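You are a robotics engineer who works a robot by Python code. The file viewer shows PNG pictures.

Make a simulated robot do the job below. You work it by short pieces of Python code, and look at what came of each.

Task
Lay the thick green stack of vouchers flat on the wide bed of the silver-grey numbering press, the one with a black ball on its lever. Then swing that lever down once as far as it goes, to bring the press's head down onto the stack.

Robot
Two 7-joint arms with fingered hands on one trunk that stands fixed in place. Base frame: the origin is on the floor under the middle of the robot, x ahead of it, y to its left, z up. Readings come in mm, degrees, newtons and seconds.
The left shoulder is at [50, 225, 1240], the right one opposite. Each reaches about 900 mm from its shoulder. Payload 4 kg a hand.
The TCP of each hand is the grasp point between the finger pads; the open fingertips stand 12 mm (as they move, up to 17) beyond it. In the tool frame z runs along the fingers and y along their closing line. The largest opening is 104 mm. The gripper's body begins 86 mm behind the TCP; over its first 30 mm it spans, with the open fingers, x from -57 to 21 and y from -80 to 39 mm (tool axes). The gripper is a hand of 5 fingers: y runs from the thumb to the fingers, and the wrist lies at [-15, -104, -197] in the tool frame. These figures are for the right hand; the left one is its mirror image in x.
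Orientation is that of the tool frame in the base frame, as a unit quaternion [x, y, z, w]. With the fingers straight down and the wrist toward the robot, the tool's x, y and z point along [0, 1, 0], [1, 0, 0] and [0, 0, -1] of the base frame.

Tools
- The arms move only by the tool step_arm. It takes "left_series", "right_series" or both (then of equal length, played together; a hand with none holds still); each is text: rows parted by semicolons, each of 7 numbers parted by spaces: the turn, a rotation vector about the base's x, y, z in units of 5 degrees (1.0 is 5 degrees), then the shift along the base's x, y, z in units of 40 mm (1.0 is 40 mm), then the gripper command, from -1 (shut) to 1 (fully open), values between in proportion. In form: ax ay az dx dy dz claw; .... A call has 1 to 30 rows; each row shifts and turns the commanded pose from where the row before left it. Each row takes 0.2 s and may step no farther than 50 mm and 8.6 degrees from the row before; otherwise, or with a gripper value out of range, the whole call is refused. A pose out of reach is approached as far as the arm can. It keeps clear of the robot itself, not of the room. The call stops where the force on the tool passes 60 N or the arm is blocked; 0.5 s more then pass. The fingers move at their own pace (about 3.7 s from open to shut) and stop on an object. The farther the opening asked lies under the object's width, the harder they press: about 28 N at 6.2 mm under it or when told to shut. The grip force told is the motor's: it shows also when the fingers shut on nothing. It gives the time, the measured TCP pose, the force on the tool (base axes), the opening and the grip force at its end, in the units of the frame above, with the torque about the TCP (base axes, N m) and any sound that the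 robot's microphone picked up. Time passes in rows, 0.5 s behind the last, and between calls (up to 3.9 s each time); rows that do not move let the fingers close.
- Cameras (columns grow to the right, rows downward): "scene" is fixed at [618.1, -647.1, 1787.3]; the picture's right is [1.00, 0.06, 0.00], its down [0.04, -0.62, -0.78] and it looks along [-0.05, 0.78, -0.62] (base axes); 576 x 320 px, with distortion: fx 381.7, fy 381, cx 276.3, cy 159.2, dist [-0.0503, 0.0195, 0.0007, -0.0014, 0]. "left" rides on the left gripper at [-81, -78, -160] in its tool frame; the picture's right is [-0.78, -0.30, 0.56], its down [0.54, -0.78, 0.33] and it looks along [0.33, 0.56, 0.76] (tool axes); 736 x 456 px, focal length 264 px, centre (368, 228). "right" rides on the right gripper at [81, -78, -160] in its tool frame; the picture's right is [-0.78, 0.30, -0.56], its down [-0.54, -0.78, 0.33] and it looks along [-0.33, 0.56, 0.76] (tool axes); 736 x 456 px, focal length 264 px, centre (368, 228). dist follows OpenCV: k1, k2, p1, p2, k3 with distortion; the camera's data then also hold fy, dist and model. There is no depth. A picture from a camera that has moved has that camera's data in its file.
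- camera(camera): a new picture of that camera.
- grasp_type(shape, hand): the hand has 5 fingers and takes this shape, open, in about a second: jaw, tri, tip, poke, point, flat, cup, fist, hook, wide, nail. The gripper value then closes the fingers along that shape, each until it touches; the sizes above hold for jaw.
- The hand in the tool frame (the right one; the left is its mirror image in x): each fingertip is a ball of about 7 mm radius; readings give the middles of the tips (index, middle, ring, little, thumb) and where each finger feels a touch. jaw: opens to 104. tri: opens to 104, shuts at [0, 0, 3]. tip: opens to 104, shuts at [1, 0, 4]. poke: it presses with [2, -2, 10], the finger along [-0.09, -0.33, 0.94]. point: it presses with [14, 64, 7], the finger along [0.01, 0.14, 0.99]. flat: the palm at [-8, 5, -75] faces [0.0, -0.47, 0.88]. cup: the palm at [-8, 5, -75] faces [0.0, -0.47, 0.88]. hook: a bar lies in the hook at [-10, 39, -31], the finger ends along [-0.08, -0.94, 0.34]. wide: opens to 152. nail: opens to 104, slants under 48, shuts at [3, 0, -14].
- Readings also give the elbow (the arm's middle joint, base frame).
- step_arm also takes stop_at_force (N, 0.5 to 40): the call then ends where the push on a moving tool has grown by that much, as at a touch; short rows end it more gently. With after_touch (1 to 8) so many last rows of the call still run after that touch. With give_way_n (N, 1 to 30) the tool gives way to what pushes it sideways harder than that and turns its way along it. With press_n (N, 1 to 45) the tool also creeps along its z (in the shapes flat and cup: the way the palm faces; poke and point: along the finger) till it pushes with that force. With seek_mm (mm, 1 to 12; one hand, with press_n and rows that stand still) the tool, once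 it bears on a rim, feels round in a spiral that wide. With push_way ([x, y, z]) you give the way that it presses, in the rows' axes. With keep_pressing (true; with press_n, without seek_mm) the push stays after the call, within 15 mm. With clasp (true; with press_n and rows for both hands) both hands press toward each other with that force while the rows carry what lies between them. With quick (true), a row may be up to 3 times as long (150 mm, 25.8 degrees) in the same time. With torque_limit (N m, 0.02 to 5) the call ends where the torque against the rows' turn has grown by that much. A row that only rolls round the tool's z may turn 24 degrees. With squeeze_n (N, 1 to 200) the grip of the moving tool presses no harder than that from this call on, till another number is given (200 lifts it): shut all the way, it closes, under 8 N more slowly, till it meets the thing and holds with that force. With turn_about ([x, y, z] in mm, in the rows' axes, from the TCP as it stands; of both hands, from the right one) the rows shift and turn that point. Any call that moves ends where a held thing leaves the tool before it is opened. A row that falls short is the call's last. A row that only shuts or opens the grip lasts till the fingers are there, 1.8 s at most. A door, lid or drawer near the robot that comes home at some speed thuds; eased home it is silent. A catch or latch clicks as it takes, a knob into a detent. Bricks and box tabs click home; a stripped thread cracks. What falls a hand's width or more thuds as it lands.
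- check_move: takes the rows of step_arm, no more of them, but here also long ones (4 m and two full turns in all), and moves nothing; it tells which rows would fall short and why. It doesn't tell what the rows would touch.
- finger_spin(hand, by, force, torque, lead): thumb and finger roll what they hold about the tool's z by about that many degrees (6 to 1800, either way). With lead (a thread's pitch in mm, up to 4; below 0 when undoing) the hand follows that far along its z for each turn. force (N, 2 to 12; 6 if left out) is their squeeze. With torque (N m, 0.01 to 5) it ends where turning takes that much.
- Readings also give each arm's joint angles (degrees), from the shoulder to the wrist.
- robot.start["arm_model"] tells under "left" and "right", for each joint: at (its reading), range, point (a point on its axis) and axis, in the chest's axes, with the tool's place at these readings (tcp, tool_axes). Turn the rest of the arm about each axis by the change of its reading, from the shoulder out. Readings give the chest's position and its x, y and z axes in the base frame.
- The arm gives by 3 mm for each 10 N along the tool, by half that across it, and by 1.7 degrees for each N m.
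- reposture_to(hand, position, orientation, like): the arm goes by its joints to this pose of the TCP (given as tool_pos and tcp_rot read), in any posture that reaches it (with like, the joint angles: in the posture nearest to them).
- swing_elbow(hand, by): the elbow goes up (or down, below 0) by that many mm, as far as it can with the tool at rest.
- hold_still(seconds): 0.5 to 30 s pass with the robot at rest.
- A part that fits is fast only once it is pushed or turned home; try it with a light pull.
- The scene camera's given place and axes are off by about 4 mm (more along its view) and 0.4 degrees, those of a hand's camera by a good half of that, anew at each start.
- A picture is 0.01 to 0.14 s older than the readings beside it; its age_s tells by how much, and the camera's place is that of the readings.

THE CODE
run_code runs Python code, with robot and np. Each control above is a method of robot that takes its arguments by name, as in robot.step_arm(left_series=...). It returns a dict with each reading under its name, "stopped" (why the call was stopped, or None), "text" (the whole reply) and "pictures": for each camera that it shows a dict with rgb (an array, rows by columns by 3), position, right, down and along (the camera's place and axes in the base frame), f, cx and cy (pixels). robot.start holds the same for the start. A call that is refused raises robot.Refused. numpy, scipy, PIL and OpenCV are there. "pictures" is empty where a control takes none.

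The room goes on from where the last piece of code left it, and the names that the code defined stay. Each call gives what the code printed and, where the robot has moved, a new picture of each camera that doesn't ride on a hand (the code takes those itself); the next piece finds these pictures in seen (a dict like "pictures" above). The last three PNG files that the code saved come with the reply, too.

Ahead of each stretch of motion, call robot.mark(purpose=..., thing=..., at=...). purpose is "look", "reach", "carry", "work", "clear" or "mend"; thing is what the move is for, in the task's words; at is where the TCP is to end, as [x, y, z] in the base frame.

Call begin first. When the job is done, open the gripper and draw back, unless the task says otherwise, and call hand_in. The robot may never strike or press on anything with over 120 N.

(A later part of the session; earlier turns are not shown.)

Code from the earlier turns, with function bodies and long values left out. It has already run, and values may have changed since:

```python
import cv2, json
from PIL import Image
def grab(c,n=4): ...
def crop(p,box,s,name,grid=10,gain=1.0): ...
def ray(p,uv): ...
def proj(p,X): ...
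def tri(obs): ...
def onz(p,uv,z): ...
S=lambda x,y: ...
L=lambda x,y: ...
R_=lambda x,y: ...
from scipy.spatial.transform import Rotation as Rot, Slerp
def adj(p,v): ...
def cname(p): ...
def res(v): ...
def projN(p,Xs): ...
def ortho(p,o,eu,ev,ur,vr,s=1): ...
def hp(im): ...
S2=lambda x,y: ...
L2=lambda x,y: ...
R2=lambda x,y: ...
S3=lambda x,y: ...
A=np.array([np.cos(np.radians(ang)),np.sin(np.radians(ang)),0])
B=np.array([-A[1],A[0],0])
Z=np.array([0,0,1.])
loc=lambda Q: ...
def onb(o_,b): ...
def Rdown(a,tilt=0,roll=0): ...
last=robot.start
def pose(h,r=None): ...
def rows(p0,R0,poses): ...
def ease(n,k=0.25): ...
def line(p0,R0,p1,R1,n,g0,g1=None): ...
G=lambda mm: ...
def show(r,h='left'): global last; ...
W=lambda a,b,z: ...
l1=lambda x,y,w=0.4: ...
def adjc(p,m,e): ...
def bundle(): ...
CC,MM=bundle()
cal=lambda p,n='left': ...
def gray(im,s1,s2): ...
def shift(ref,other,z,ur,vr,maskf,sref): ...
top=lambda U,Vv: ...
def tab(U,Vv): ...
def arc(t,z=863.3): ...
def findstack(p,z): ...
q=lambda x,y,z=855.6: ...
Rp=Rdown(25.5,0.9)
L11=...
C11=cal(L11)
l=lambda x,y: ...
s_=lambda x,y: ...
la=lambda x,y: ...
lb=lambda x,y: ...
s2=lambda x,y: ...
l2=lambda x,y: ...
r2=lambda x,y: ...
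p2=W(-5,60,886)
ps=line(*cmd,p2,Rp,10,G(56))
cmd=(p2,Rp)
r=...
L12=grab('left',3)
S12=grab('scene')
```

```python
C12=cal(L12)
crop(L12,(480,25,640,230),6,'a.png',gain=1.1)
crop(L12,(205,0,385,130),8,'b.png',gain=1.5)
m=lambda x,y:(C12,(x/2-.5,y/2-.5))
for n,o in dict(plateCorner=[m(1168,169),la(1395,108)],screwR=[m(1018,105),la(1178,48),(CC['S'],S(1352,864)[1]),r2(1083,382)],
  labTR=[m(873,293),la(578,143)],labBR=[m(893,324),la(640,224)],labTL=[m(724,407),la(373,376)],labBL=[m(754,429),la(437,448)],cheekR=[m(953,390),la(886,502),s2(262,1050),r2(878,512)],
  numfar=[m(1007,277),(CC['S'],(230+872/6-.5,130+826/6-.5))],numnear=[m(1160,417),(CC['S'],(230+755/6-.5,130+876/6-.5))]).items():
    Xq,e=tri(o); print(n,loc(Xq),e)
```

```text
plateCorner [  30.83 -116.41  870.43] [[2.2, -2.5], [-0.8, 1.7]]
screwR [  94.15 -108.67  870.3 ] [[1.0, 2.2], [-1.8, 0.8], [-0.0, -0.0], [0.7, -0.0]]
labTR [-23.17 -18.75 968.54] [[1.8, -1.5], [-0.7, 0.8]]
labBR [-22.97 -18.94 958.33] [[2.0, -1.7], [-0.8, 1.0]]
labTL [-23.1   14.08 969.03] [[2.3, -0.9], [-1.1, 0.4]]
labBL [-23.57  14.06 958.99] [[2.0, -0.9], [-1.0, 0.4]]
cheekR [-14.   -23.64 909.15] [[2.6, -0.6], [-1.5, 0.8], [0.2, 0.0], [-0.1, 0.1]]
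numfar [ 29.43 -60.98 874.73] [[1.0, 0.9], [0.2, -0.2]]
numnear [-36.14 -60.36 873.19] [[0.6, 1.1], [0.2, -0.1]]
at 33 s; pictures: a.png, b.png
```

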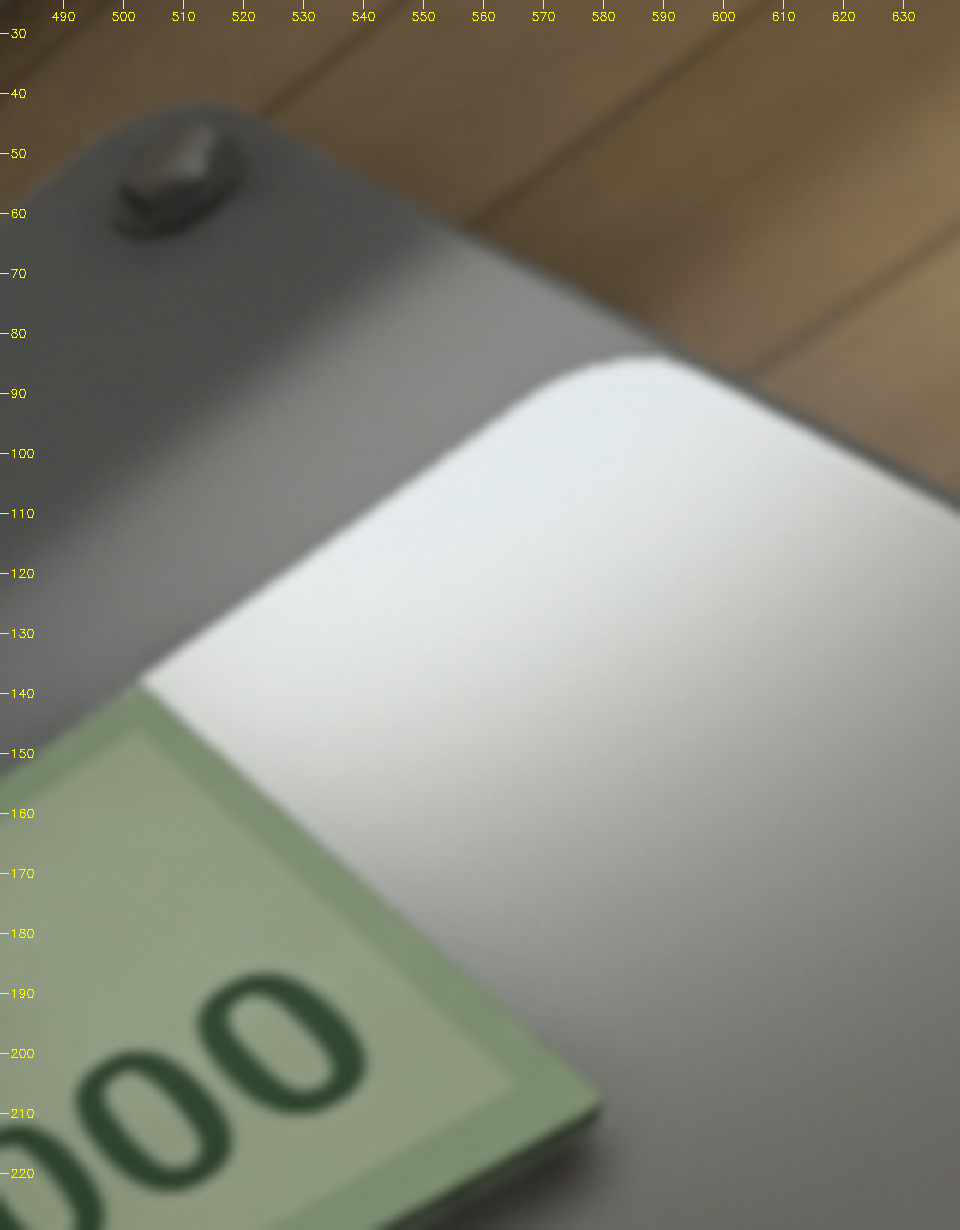

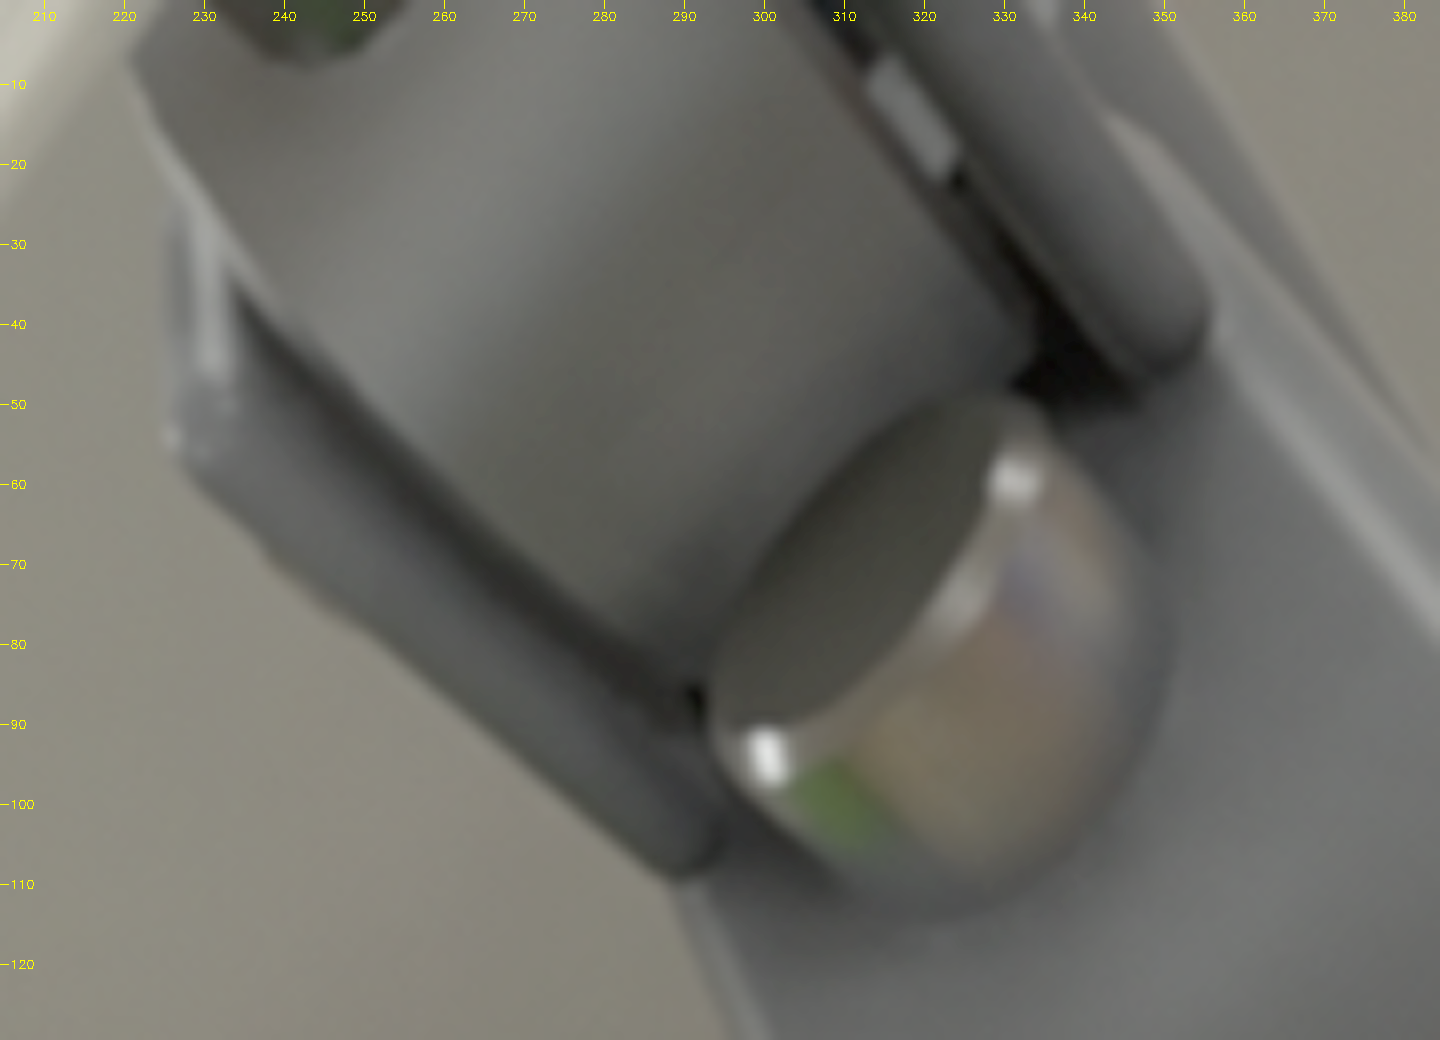

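```python
robot.mark(purpose='clear',thing='green stack of vouchers',at=[float(t) for t in W(-55,85,960)])
r=robot.step_arm(left_series='0 0 0 0 0 0 %.4f'%G(84)); show(r)
L13=grab('left',3); C13=cal(L13); S13=grab('scene')
crop(L13,(200,0,736,456),2,'a.png',gain=1.3,grid=50)
im=ortho(C13,W(0,0,874),-B,-A,(-130,130),(-110,140),4); Image.fromarray((255*(im/255.)**0.7).astype(np.uint8)).save('b.png')
# lever plan
PV=np.array([21.3,1015.]); b0=-1.8
v_=np.array([-45.8,1181.6])-PV; RL_=np.linalg.norm(v_); th0=np.degrees(np.arctan2(v_[1],-v_[0])); print(RL_,th0)
ball=lambda th: W(PV[0]-RL_*np.cos(np.radians(th)),b0,PV[1]+RL_*np.sin(np.radians(th)))
pn=np.array([0,-0.47,0.883]); pt=np.array([0,0.883,0.47]); palm=np.array([8,5,-75.])
def lev(th,gap=0,yaw=20):
    sw=th0-th; tilt=-4+0.47*sw
    Rr=Rot.from_rotvec(-B*np.radians(tilt))*Rdown(yaw)
    c=palm+pn*(16+gap)+pt*(16*np.radians(0.53*sw))
    return ball(th)-Rr.apply(c),Rr
p0,R0=pose('left')
for th in (th0,30,0): print(th,loc(lev(th)[0]),lev(th)[1].apply(pn)@np.stack([A,B,Z],1))
seq=[(p0+25*Z,R0,1),(W(-55,85,960),R0,1),(W(-60,85,1150),lev(th0)[1],1),(*lev(th0,25),1),(*lev(th0),1)]+[(*lev(t),1) for t in np.arange(60,-16,-5)]
print(robot.check_move(left_series=rows(p0,R0,seq))['text'])
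```

```text
time: 34.1
left_tool_pos: [768.2, 114.5, 882.0]
left_tcp_rot: [0.536, 0.844, 0.007, 0.003]
left_force: [0.4, -0.5, -0.1]
left_mean force: [0.12, 0.15, 0.25]
left_torque: [-0.01, 0.01, -0.03]
left_finger_gap: 85.1
left_finger_force: 0.0
left_shape: tri
left_fingertips: [[-8.6, 48.7, 4.1], [8.7, 48.6, 4.2], [24.4, -6.9, -55.8], [37.4, -7.9, -62.6], [0.1, -50.7, 3.5]]
left_joint angles: [83.0, 5.1, -113.4, 40.1, 64.3, -55.1, 78.5]
left_elbow: [396.4, 239.9, 1189.7]
left joints allow a turn about the tool's z of: [70.0, -20.0]
179.60503890481462 68.06234150157155
68.06234150157155 [ -48.68  -10.07 1120.78] [-0.53  0.07 -0.85]
30 [-123.71   -9.38 1047.43] [-0.24  0.07 -0.97]
0 [-138.52   -8.83  961.94] [ 0.    0.07 -1.  ]
every row is in reach
left fingertips at the last pose, as now bent (base frame): [[737.0, 1.0, 942.0], [730.0, 18.0, 943.0], [650.0, 2.0, 962.0], [641.0, 11.0, 968.0], [655.0, -17.0, 887.0]]
at 34 s; pictures: scene, a.png, b.png
```

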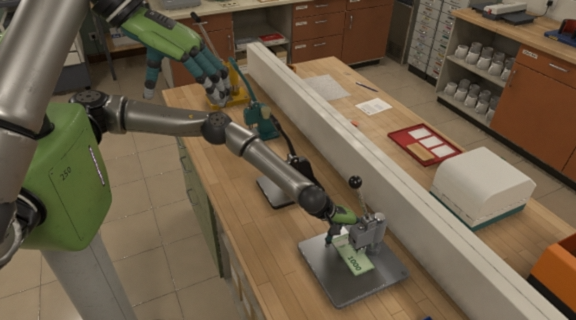

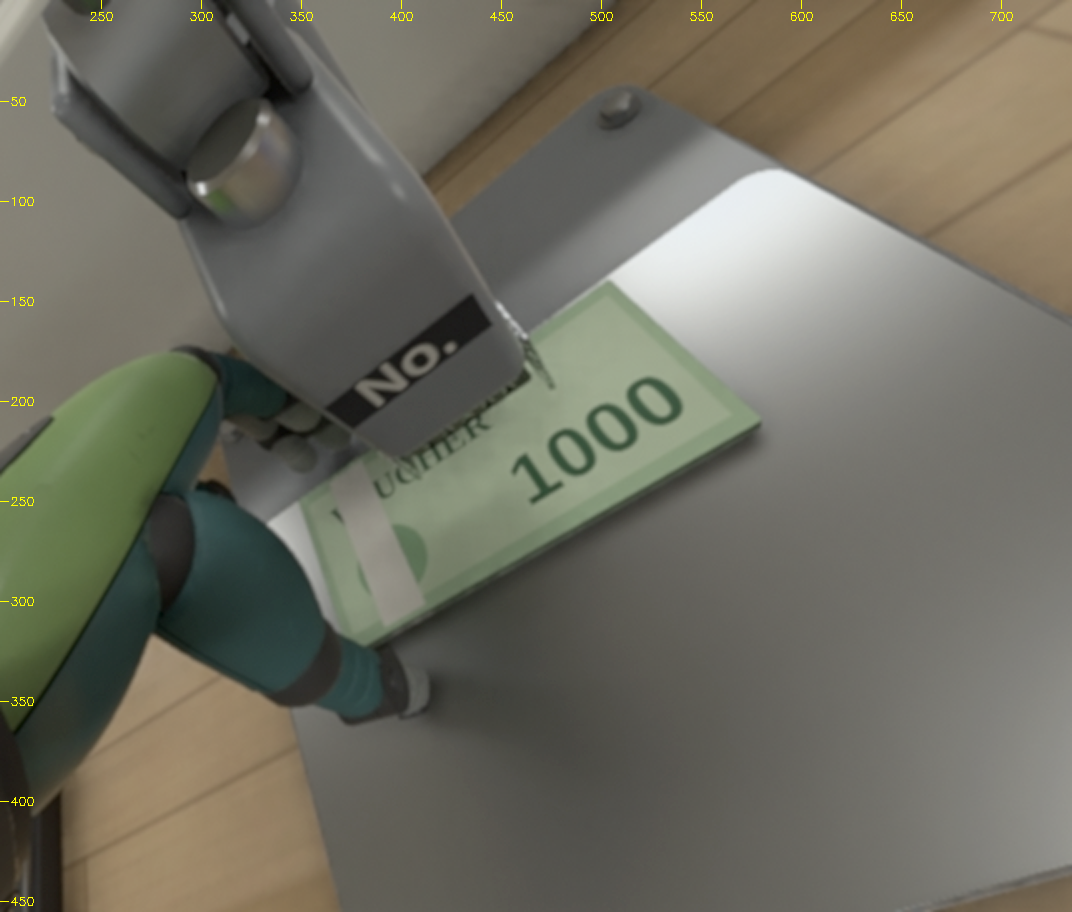

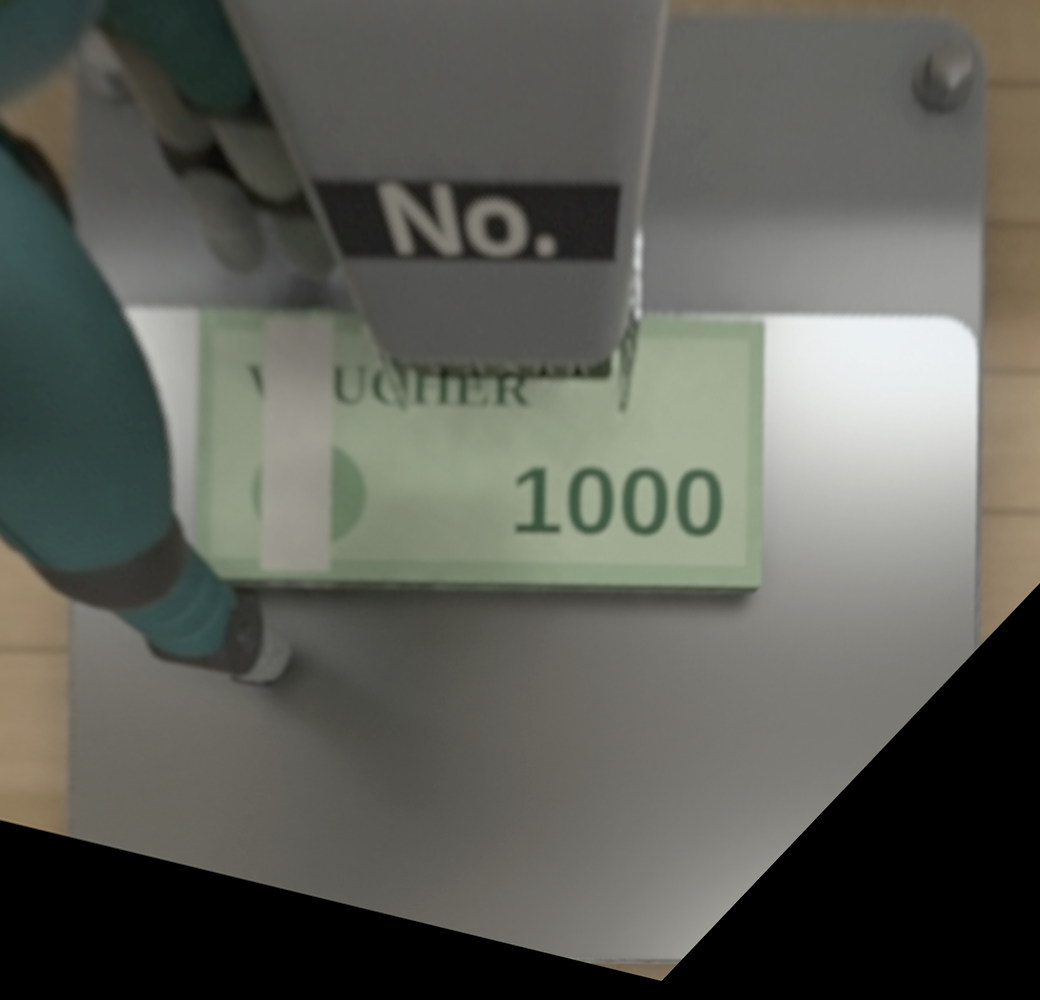

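```python
from scipy.interpolate import PchipInterpolator
def spline(pts_,R0,R1,n,g):
    pts_=np.array(pts_); s=np.r_[0,np.cumsum(np.linalg.norm(np.diff(pts_,axis=0),axis=1))]; s/=s[-1]
    f=PchipInterpolator(s,pts_); sl=Slerp([0,1],Rot.concatenate([R0,R1]))
    return [(f(t),sl(t),g) for t in ease(n)]
p0=np.array([*cmd[0][:2],882.0]); R0=cmd[1]
p3=W(-48,60,1160); R3=lev(th0)[1]
robot.mark(purpose='reach',thing='lever with the black ball',at=[float(t) for t in lev(th0)[0]])
r=robot.step_arm(left_series=rows(p0,R0,spline([p0,p0+22*Z,W(-40,72,970),W(-48,70,1080),p3],R0,R3,11,G(84)))); cmd=(p3,R3); show(r); print(r['stopped'])
r=robot.grasp_type(shape='flat',hand='left'); show(r)
L14=grab('left',3); S14=grab('scene'); R14=grab('right')
crop(L14,(0,0,736,456),2,'a.png',gain=1.3,grid=50)
crop(S14,(230,80,430,320),5,'b.png')
```

```text
time: 36.8
left_tool_pos: [730.7, 93.6, 1160.5]
left_tcp_rot: [0.575, 0.817, -0.032, -0.016]
left_force: [-0.6, 0.0, 0.3]
left_torque: [0.02, -0.02, 0.0]
left_finger_gap: 85.1
left_finger_force: 0.1
left_shape: tri
left_fingertips: [[-8.6, 48.7, 4.1], [8.7, 48.6, 4.2], [24.4, -6.9, -55.8], [37.1, -9.4, -62.6], [0.1, -50.7, 3.5]]
left_joint angles: [107.4, 12.9, -101.9, 55.8, 79.3, -77.1, 64.1]
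left_elbow: [381.2, 285.4, 1338.4]
left joints allow a turn about the tool's z of: [80.0, -40.0]
None
time: 37.7
left_tool_pos: [714.3, 92.0, 1150.3]
left_tcp_rot: [0.597, 0.802, -0.025, -0.027]
left_force: [-51.7, 6.8, -13.7]
left_torque: [0.63, -0.82, -2.52]
left_finger_gap: 96.3
left_finger_force: 0.0
left_shape: flat
left_fingertips: [[-13.1, 91.7, -19.8], [10.6, 100.6, -14.0], [33.4, 93.2, -18.6], [57.0, 65.6, -27.6], [-61.6, 13.2, -20.6]]
left_touch: [-, -, -, -, [-60.0, 16.2, -25.4]]
left_joint angles: [107.2, 14.5, -102.4, 60.3, 79.0, -76.8, 63.7]
left_elbow: [379.0, 294.1, 1335.8]
at 38 s; pictures: scene, a.png, b.png
```

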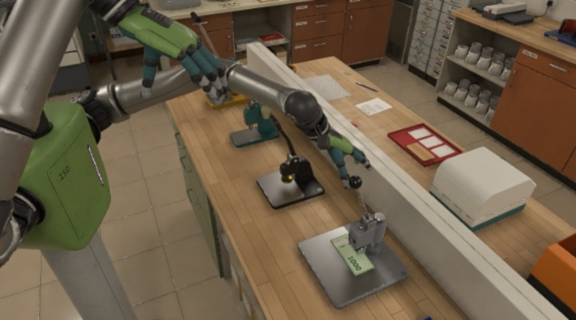

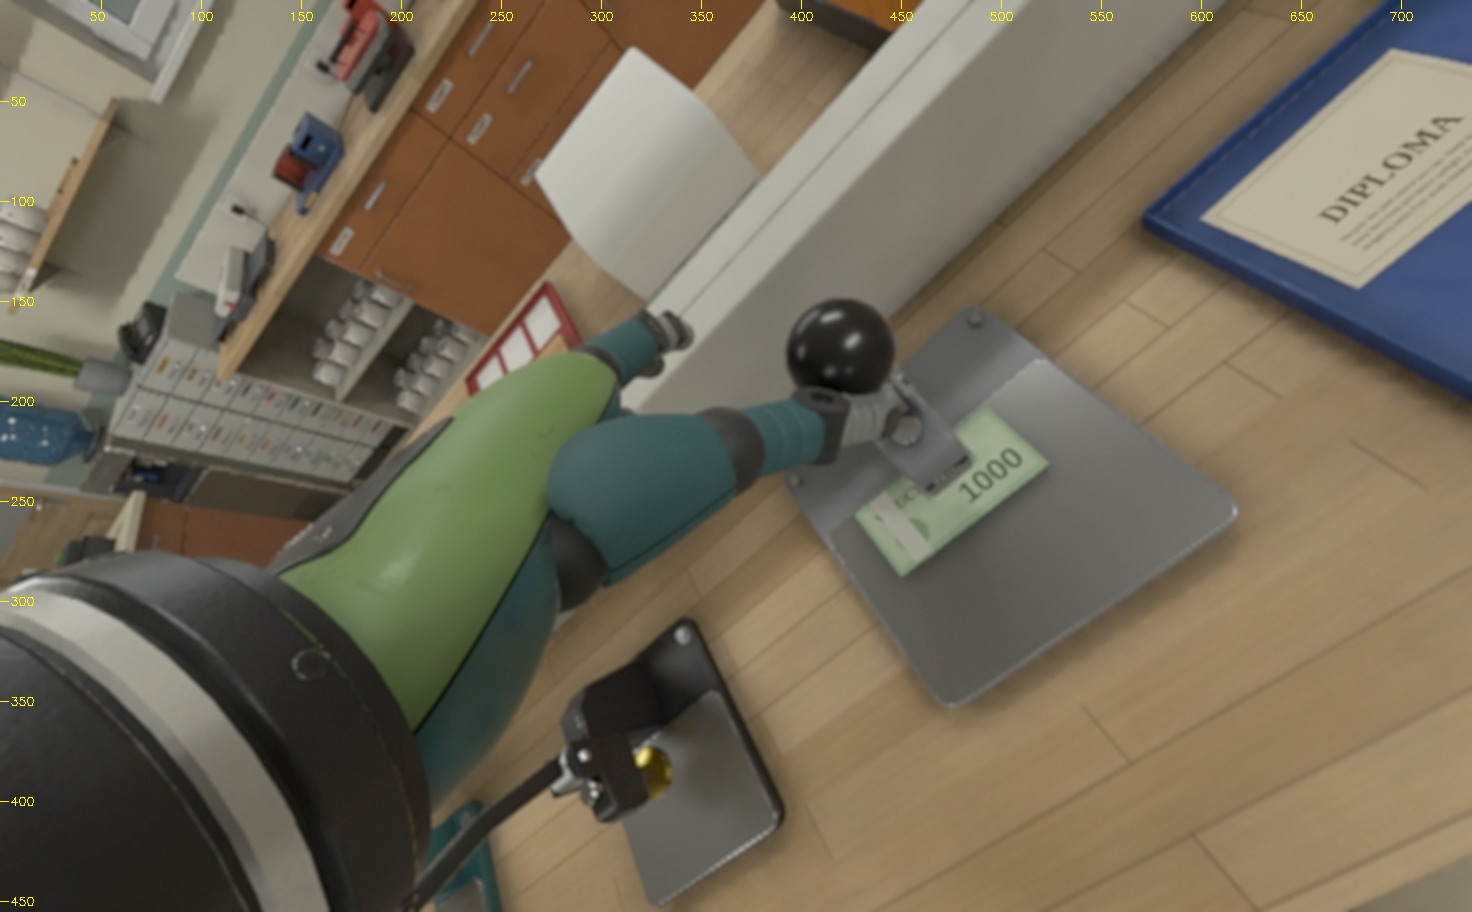

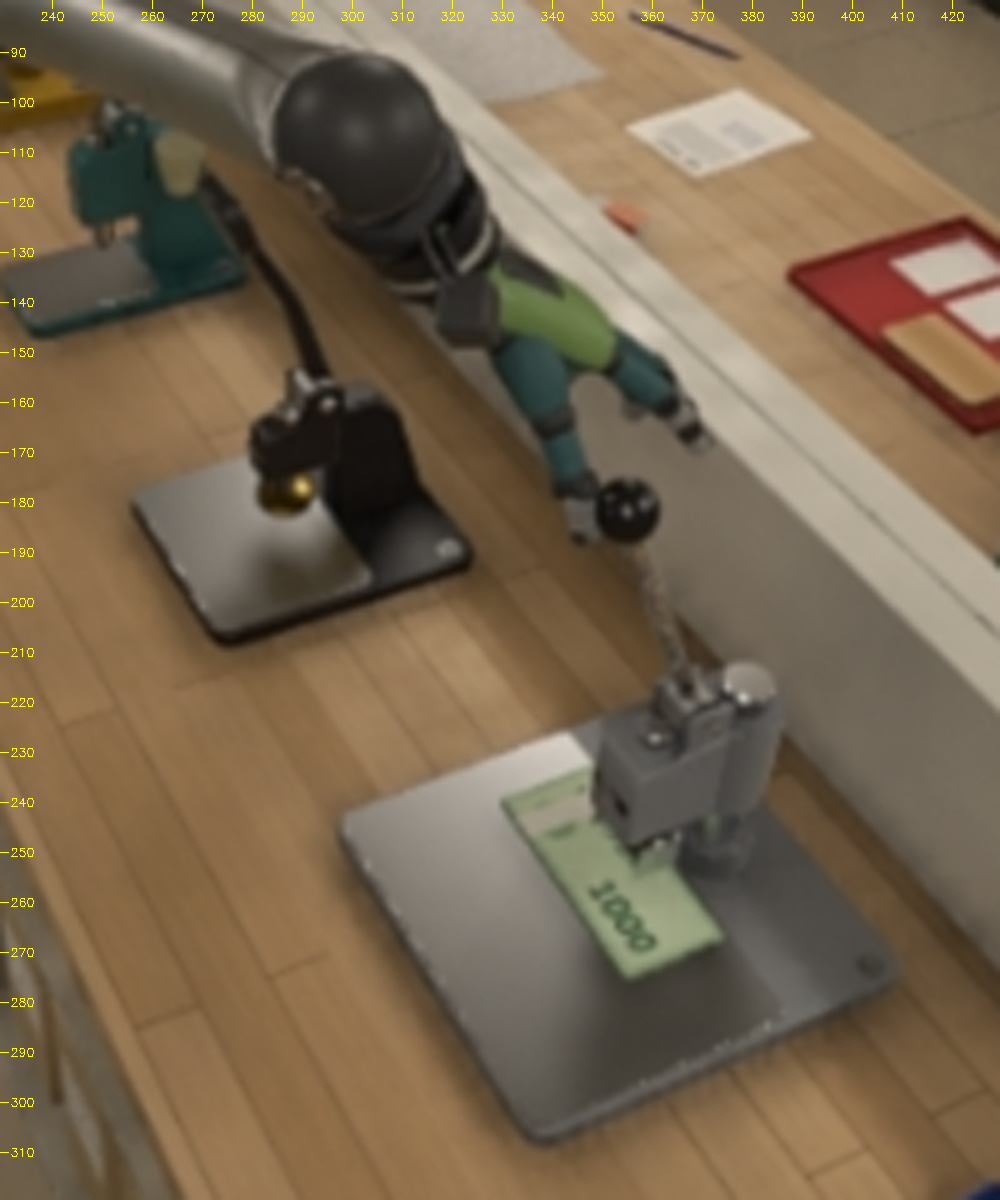

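```python
p4=W(-90,80,1165)
robot.mark(purpose='mend',thing='lever with the black ball',at=[float(t) for t in p4])
g_=1
r=robot.step_arm(left_series=rows(*cmd,[(W(-66,66,1157),R3,g_),(W(-83,75,1160),R3,g_),(p4,R3,g_)])); show(r); print(r['stopped'],loc(pose('left')[0]))
L15=grab('left',3); S15=grab('scene')
crop(L15,(0,0,736,456),2,'a.png',gain=1.3,grid=50)
crop(S15,(230,80,430,320),5,'b.png')
```

```text
time: 38.8
left_tool_pos: [684.5, 91.7, 1166.2]
left_tcp_rot: [0.575, 0.817, -0.03, -0.015]
left_force: [0.1, 0.7, 0.2]
left_torque: [-0.02, 0.02, 0.01]
left_finger_gap: 0.0
left_finger_force: 0.1
left_shape: flat
left_fingertips: [[-11.7, 96.1, -24.6], [11.2, 105.7, -19.2], [33.3, 97.8, -24.2], [54.7, 74.5, -36.2], [-33.1, 60.4, -47.6]]
left_joint angles: [110.7, 18.6, -102.7, 70.8, 79.1, -79.7, 72.7]
left_elbow: [367.5, 316.0, 1356.4]
left joints allow a turn about the tool's z of: [110.0, -60.0]
None [ -90.19   79.62 1166.2 ]
at 39 s; pictures: scene, a.png, b.png
```

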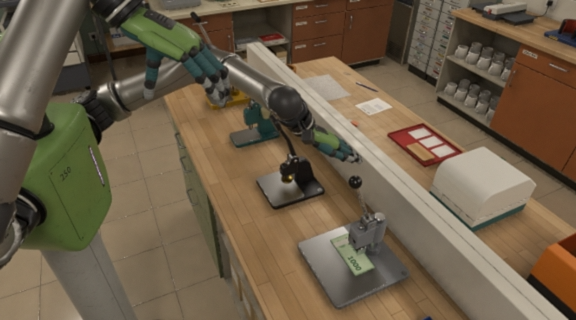

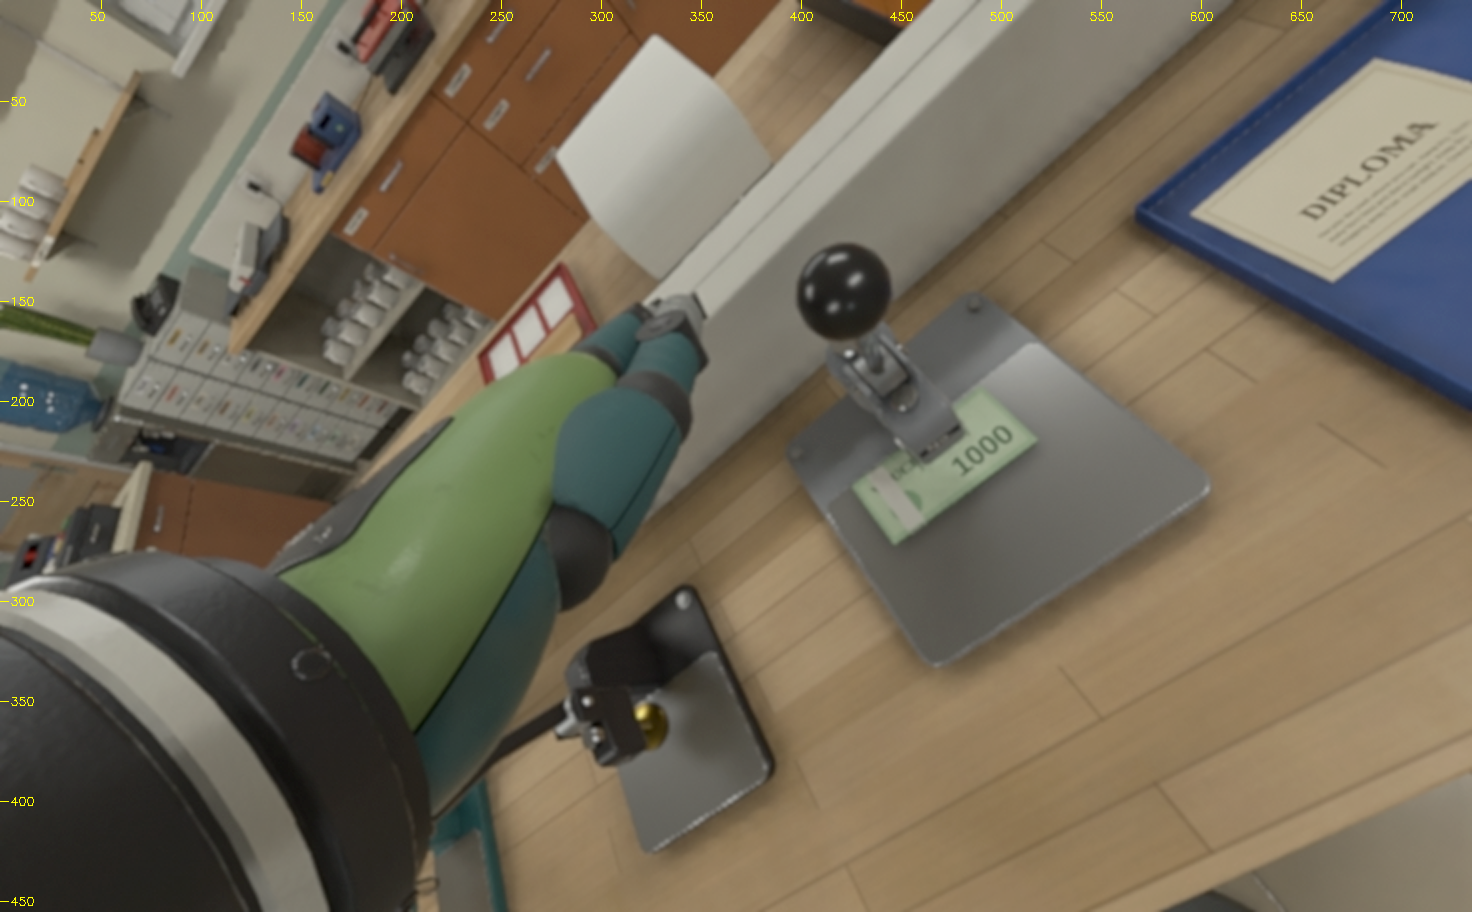

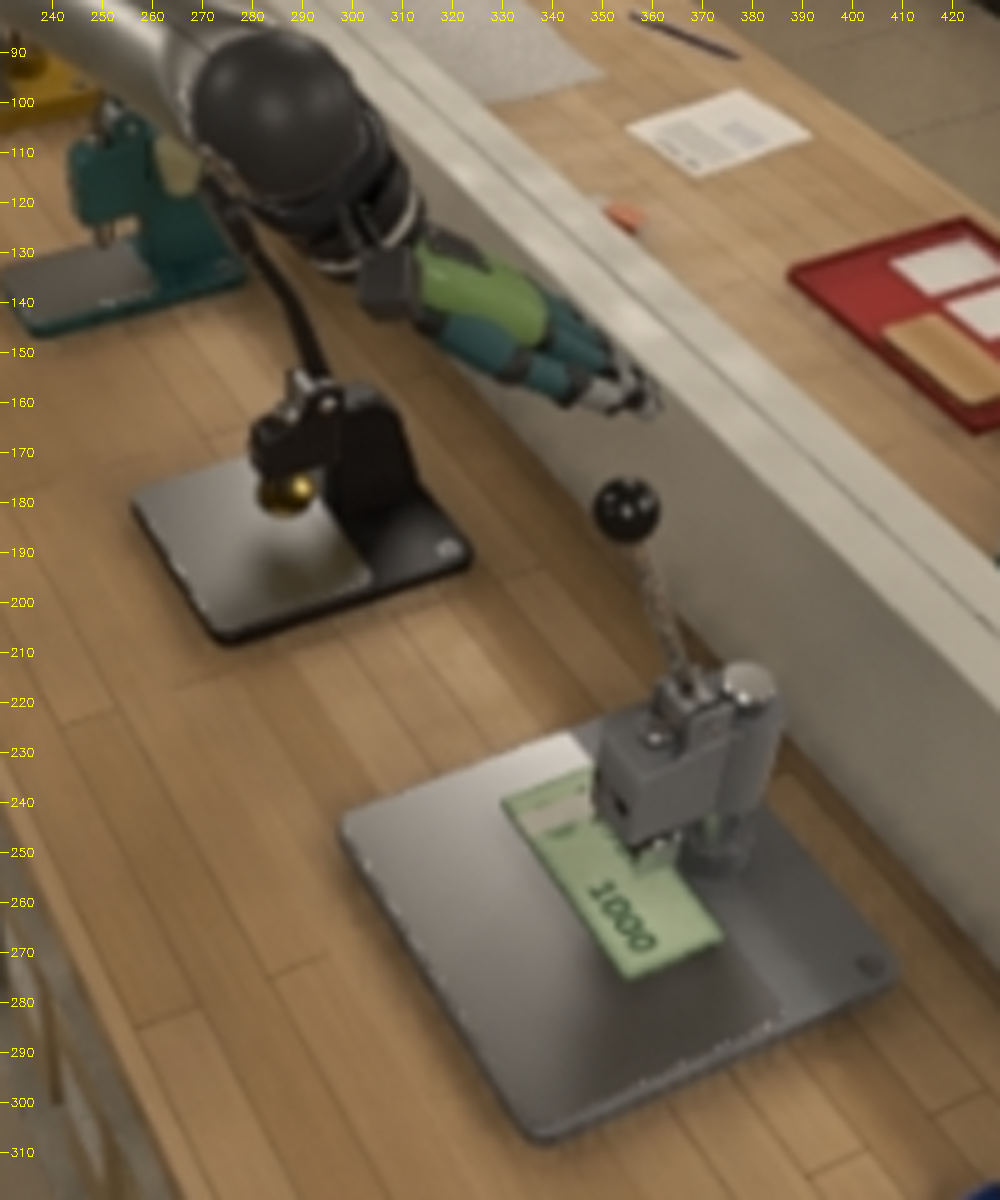

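```python
Xb,e=tri([(cal(L15),(843.5/2-.5,291/2-.5)),(CC['S'],S(963,137)[1]),(CC['L0'],L(370,137)[1]),(CC['R0'],R_(1009,125)[1])]); print(loc(Xb),e)
print('radius',np.linalg.norm(Xb-cal(L15)['position'])*np.sin(0.5*np.arccos(ray(L15,(797/2,291/2))[1]@ray(L15,(891/2,291/2))[1])))
palm=np.array([12,5,-75.])
cmd=(p4,R3)
p5=lev(th0,16)[0]
robot.mark(purpose='reach',thing='lever with the black ball',at=[float(t) for t in lev(th0)[0]])
r=robot.step_arm(left_series=rows(*cmd,spline([p4,W(-55,52,1167),W(-38,5,1155),p5],R3,R3,8,1))); cmd=(p5,R3); show(r); print(r['stopped'],loc(pose('left')[0]),loc(p5))
if r['stopped'] is None and np.linalg.norm(r['left_force'])<2.5:
    r=robot.step_arm(left_series=rows(*cmd,[(*lev(th0,g),1) for g in (12,8,4,0,-3)]),stop_at_force=3); cmd=lev(th0,-3); show(r); print(r['stopped'],loc(pose('left')[0]))
L16=grab('left',3); S16=grab('scene')
crop(L16,(0,0,736,456),2,'a.png',gain=1.3,grid=50)
crop(S16,(230,80,430,320),5,'b.png')
```

```text
[ -45.54   -0.85 1181.71] [[1.0, 0.9], [0.1, -0.3], [-0.3, 0.0], [0.2, 0.1]]
radius 15.682404218624544
time: 40.8
left_tool_pos: [773.4, 30.5, 1134.6]
left_tcp_rot: [0.574, 0.818, -0.032, -0.016]
left_force: [-0.4, 0.6, -0.3]
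left_torque: [0.01, 0.0, -0.01]
left_finger_gap: 0.0
left_finger_force: 0.0
left_shape: flat
left_fingertips: [[-11.7, 96.1, -24.6], [11.2, 105.7, -19.2], [33.3, 97.8, -24.2], [54.7, 74.5, -36.2], [-39.9, 57.3, -47.2]]
left_joint angles: [101.0, -6.3, -99.6, 24.7, 78.8, -74.3, 53.1]
left_elbow: [393.1, 169.9, 1302.0]
left joints allow a turn about the tool's z of: [60.0, 0.0]
None [ -40.53  -16.2  1134.6 ] [ -40.82  -15.09 1134.39]
time: 42.2
left_tool_pos: [762.9, 28.1, 1117.3]
left_tcp_rot: [0.575, 0.817, -0.031, -0.015]
left_force: [0.4, 0.2, 0.1]
left_torque: [-0.04, 0.04, 0.0]
left_finger_gap: 0.0
left_finger_force: 0.0
left_shape: flat
left_fingertips: [[-11.7, 96.1, -24.6], [11.2, 105.7, -19.2], [33.3, 97.8, -24.2], [54.7, 74.5, -36.2], [-39.9, 57.3, -47.2]]
left_joint angles: [99.2, -2.2, -95.7, 34.1, 72.6, -75.6, 58.8]
left_elbow: [394.1, 192.5, 1292.4]
left joints allow a turn about the tool's z of: [60.0, -10.0]
None [ -50.92  -13.38 1117.3 ]
at 42 s; pictures: scene, a.png, b.png
```

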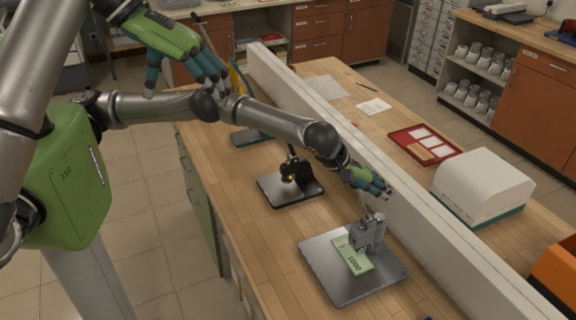

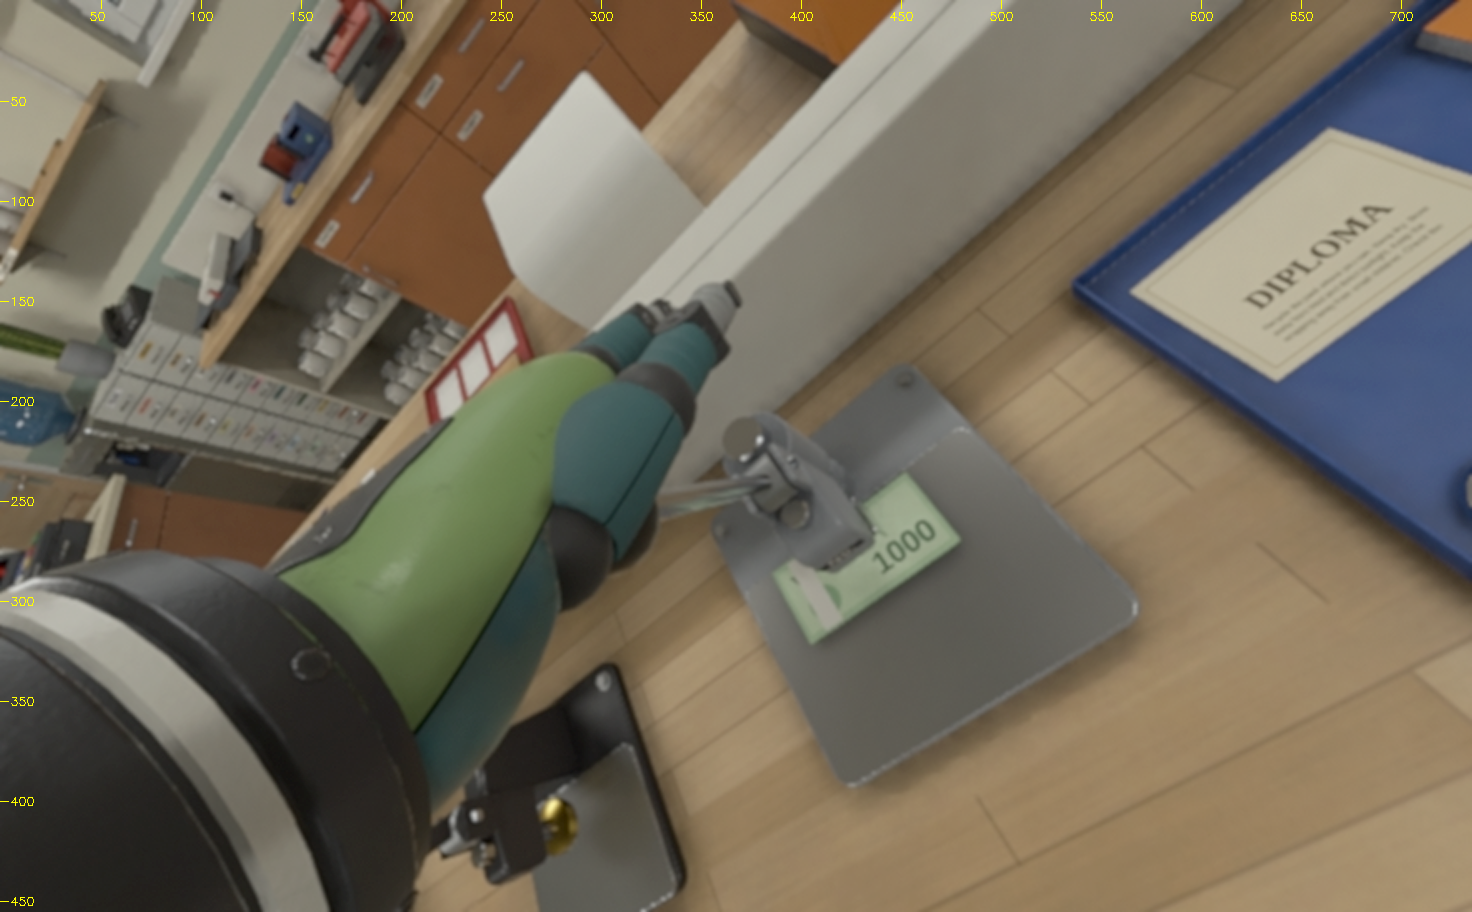

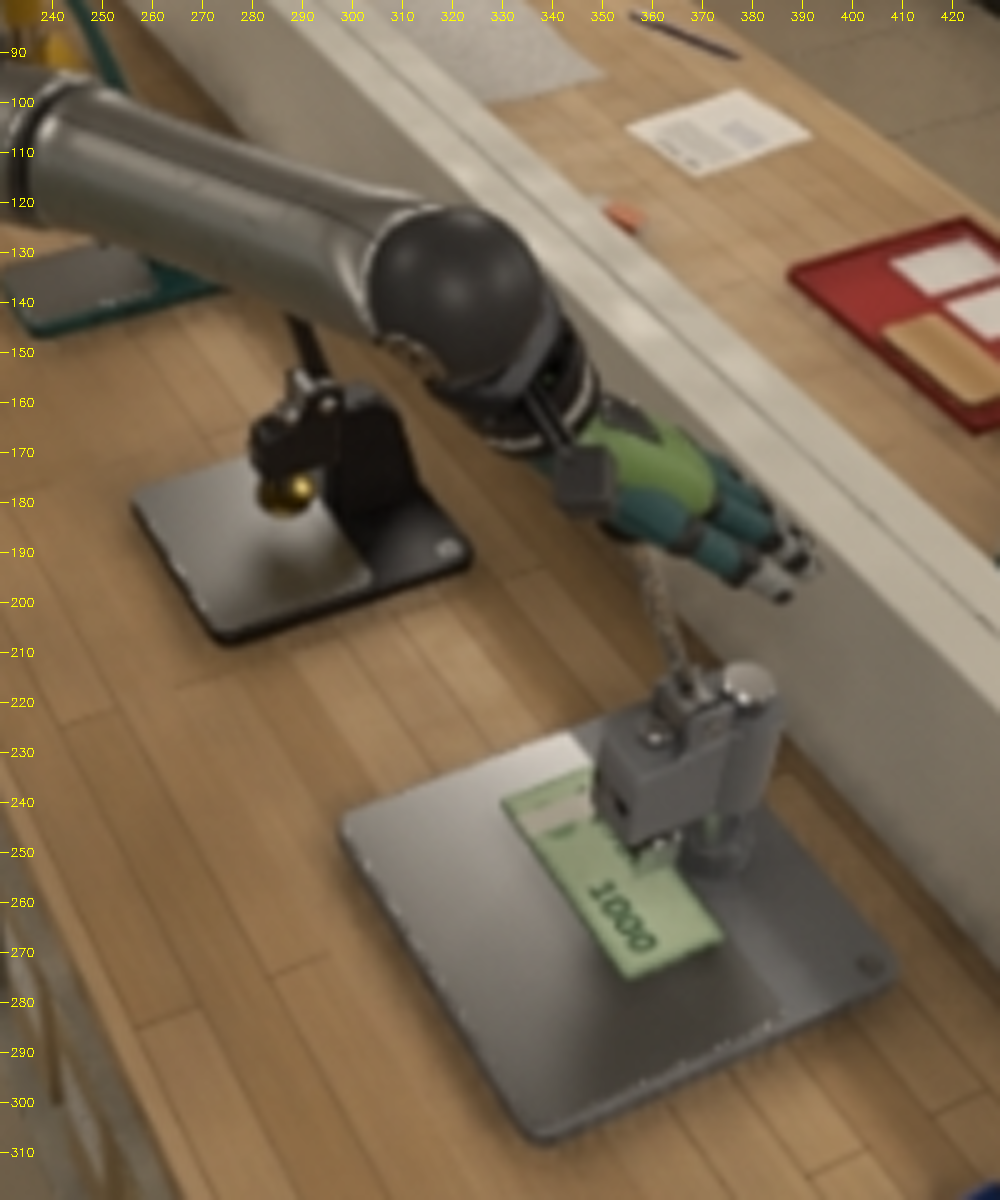

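```python
robot.mark(purpose='work',thing='lever with the black ball',at=[float(t) for t in lev(5,-5)[0]])
ths=th0-np.array([0.7,2,3.5,5,6.5,8,9.5,11,12.5,14])
r=robot.step_arm(left_series=rows(*cmd,[(*lev(t,-5),1) for t in ths]),stop_at_force=20); cmd=lev(ths[-1],-5); thc=ths[-1]
show(r); print(r['stopped'],loc(pose('left')[0]),loc(cmd[0]))
M3=np.stack([A,B,Z],1)
def status(th):
    global Lx,Sx
    F=np.array(last['left_force'])@M3; t=np.radians(th)
    print('F a,b,z',F,'tangent',F[0]*np.sin(t)+F[2]*np.cos(t),'radial',-F[0]*np.cos(t)+F[2]*np.sin(t))
    Lx=grab('left',3); Sx=grab('scene')
    crop(Lx,(200,90,560,400),4,'a.png',gain=1.3,grid=20)
    ims=[]
    for p in (cal(Lx),dict(CC['S'],rgb=Sx['rgb'])):
        im=ortho(p,W(0,b0,0),A,-Z,(-200,100),(-1220,-850),3); im=np.ascontiguousarray((255*(im/255.)**0.75).astype(np.uint8))
        px=lambda a,z:(int((a+200)*3),int((1220-z)*3))
        for d in range(-10,71,10):
            c,s=np.cos(np.radians(d)),np.sin(np.radians(d))
            for rr in (100,RL_): cv2.circle(im,px(PV[0]-rr*c,PV[1]+rr*s),2,(255,0,0),-1)
            cv2.putText(im,str(d),px(PV[0]-115*c,PV[1]+115*s),0,0.4,(255,255,0),1)
        cv2.circle(im,px(*PV),3,(255,0,0),-1); ims.append(im)
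    Image.fromarray(np.hstack(ims)).save('b.png')
status(thc)
```

```text
time: 44.6
left_tool_pos: [733.5, 11.0, 1098.7]
left_tcp_rot: [0.575, 0.818, 0.019, 0.01]
left_force: [3.6, -0.4, 2.9]
left_torque: [0.05, 0.18, -0.03]
left_finger_gap: 0.0
left_finger_force: 0.0
left_shape: flat
left_fingertips: [[-11.7, 96.1, -24.6], [11.2, 105.7, -19.2], [33.3, 97.8, -24.2], [54.7, 74.5, -36.2], [-39.9, 57.3, -47.2]]
left_joint angles: [99.6, 3.8, -99.4, 54.9, 64.9, -76.5, 75.1]
left_elbow: [392.9, 227.7, 1294.0]
left joints allow a turn about the tool's z of: [90.0, -30.0]
None [ -84.91  -14.64 1098.7 ] [ -84.54  -13.45 1096.02]
F a,b,z [ 2.99 -2.05  2.9 ] tangent 4.121871199945668 radial 0.5938999052767162
at 45 s; pictures: scene, a.png, b.png
```

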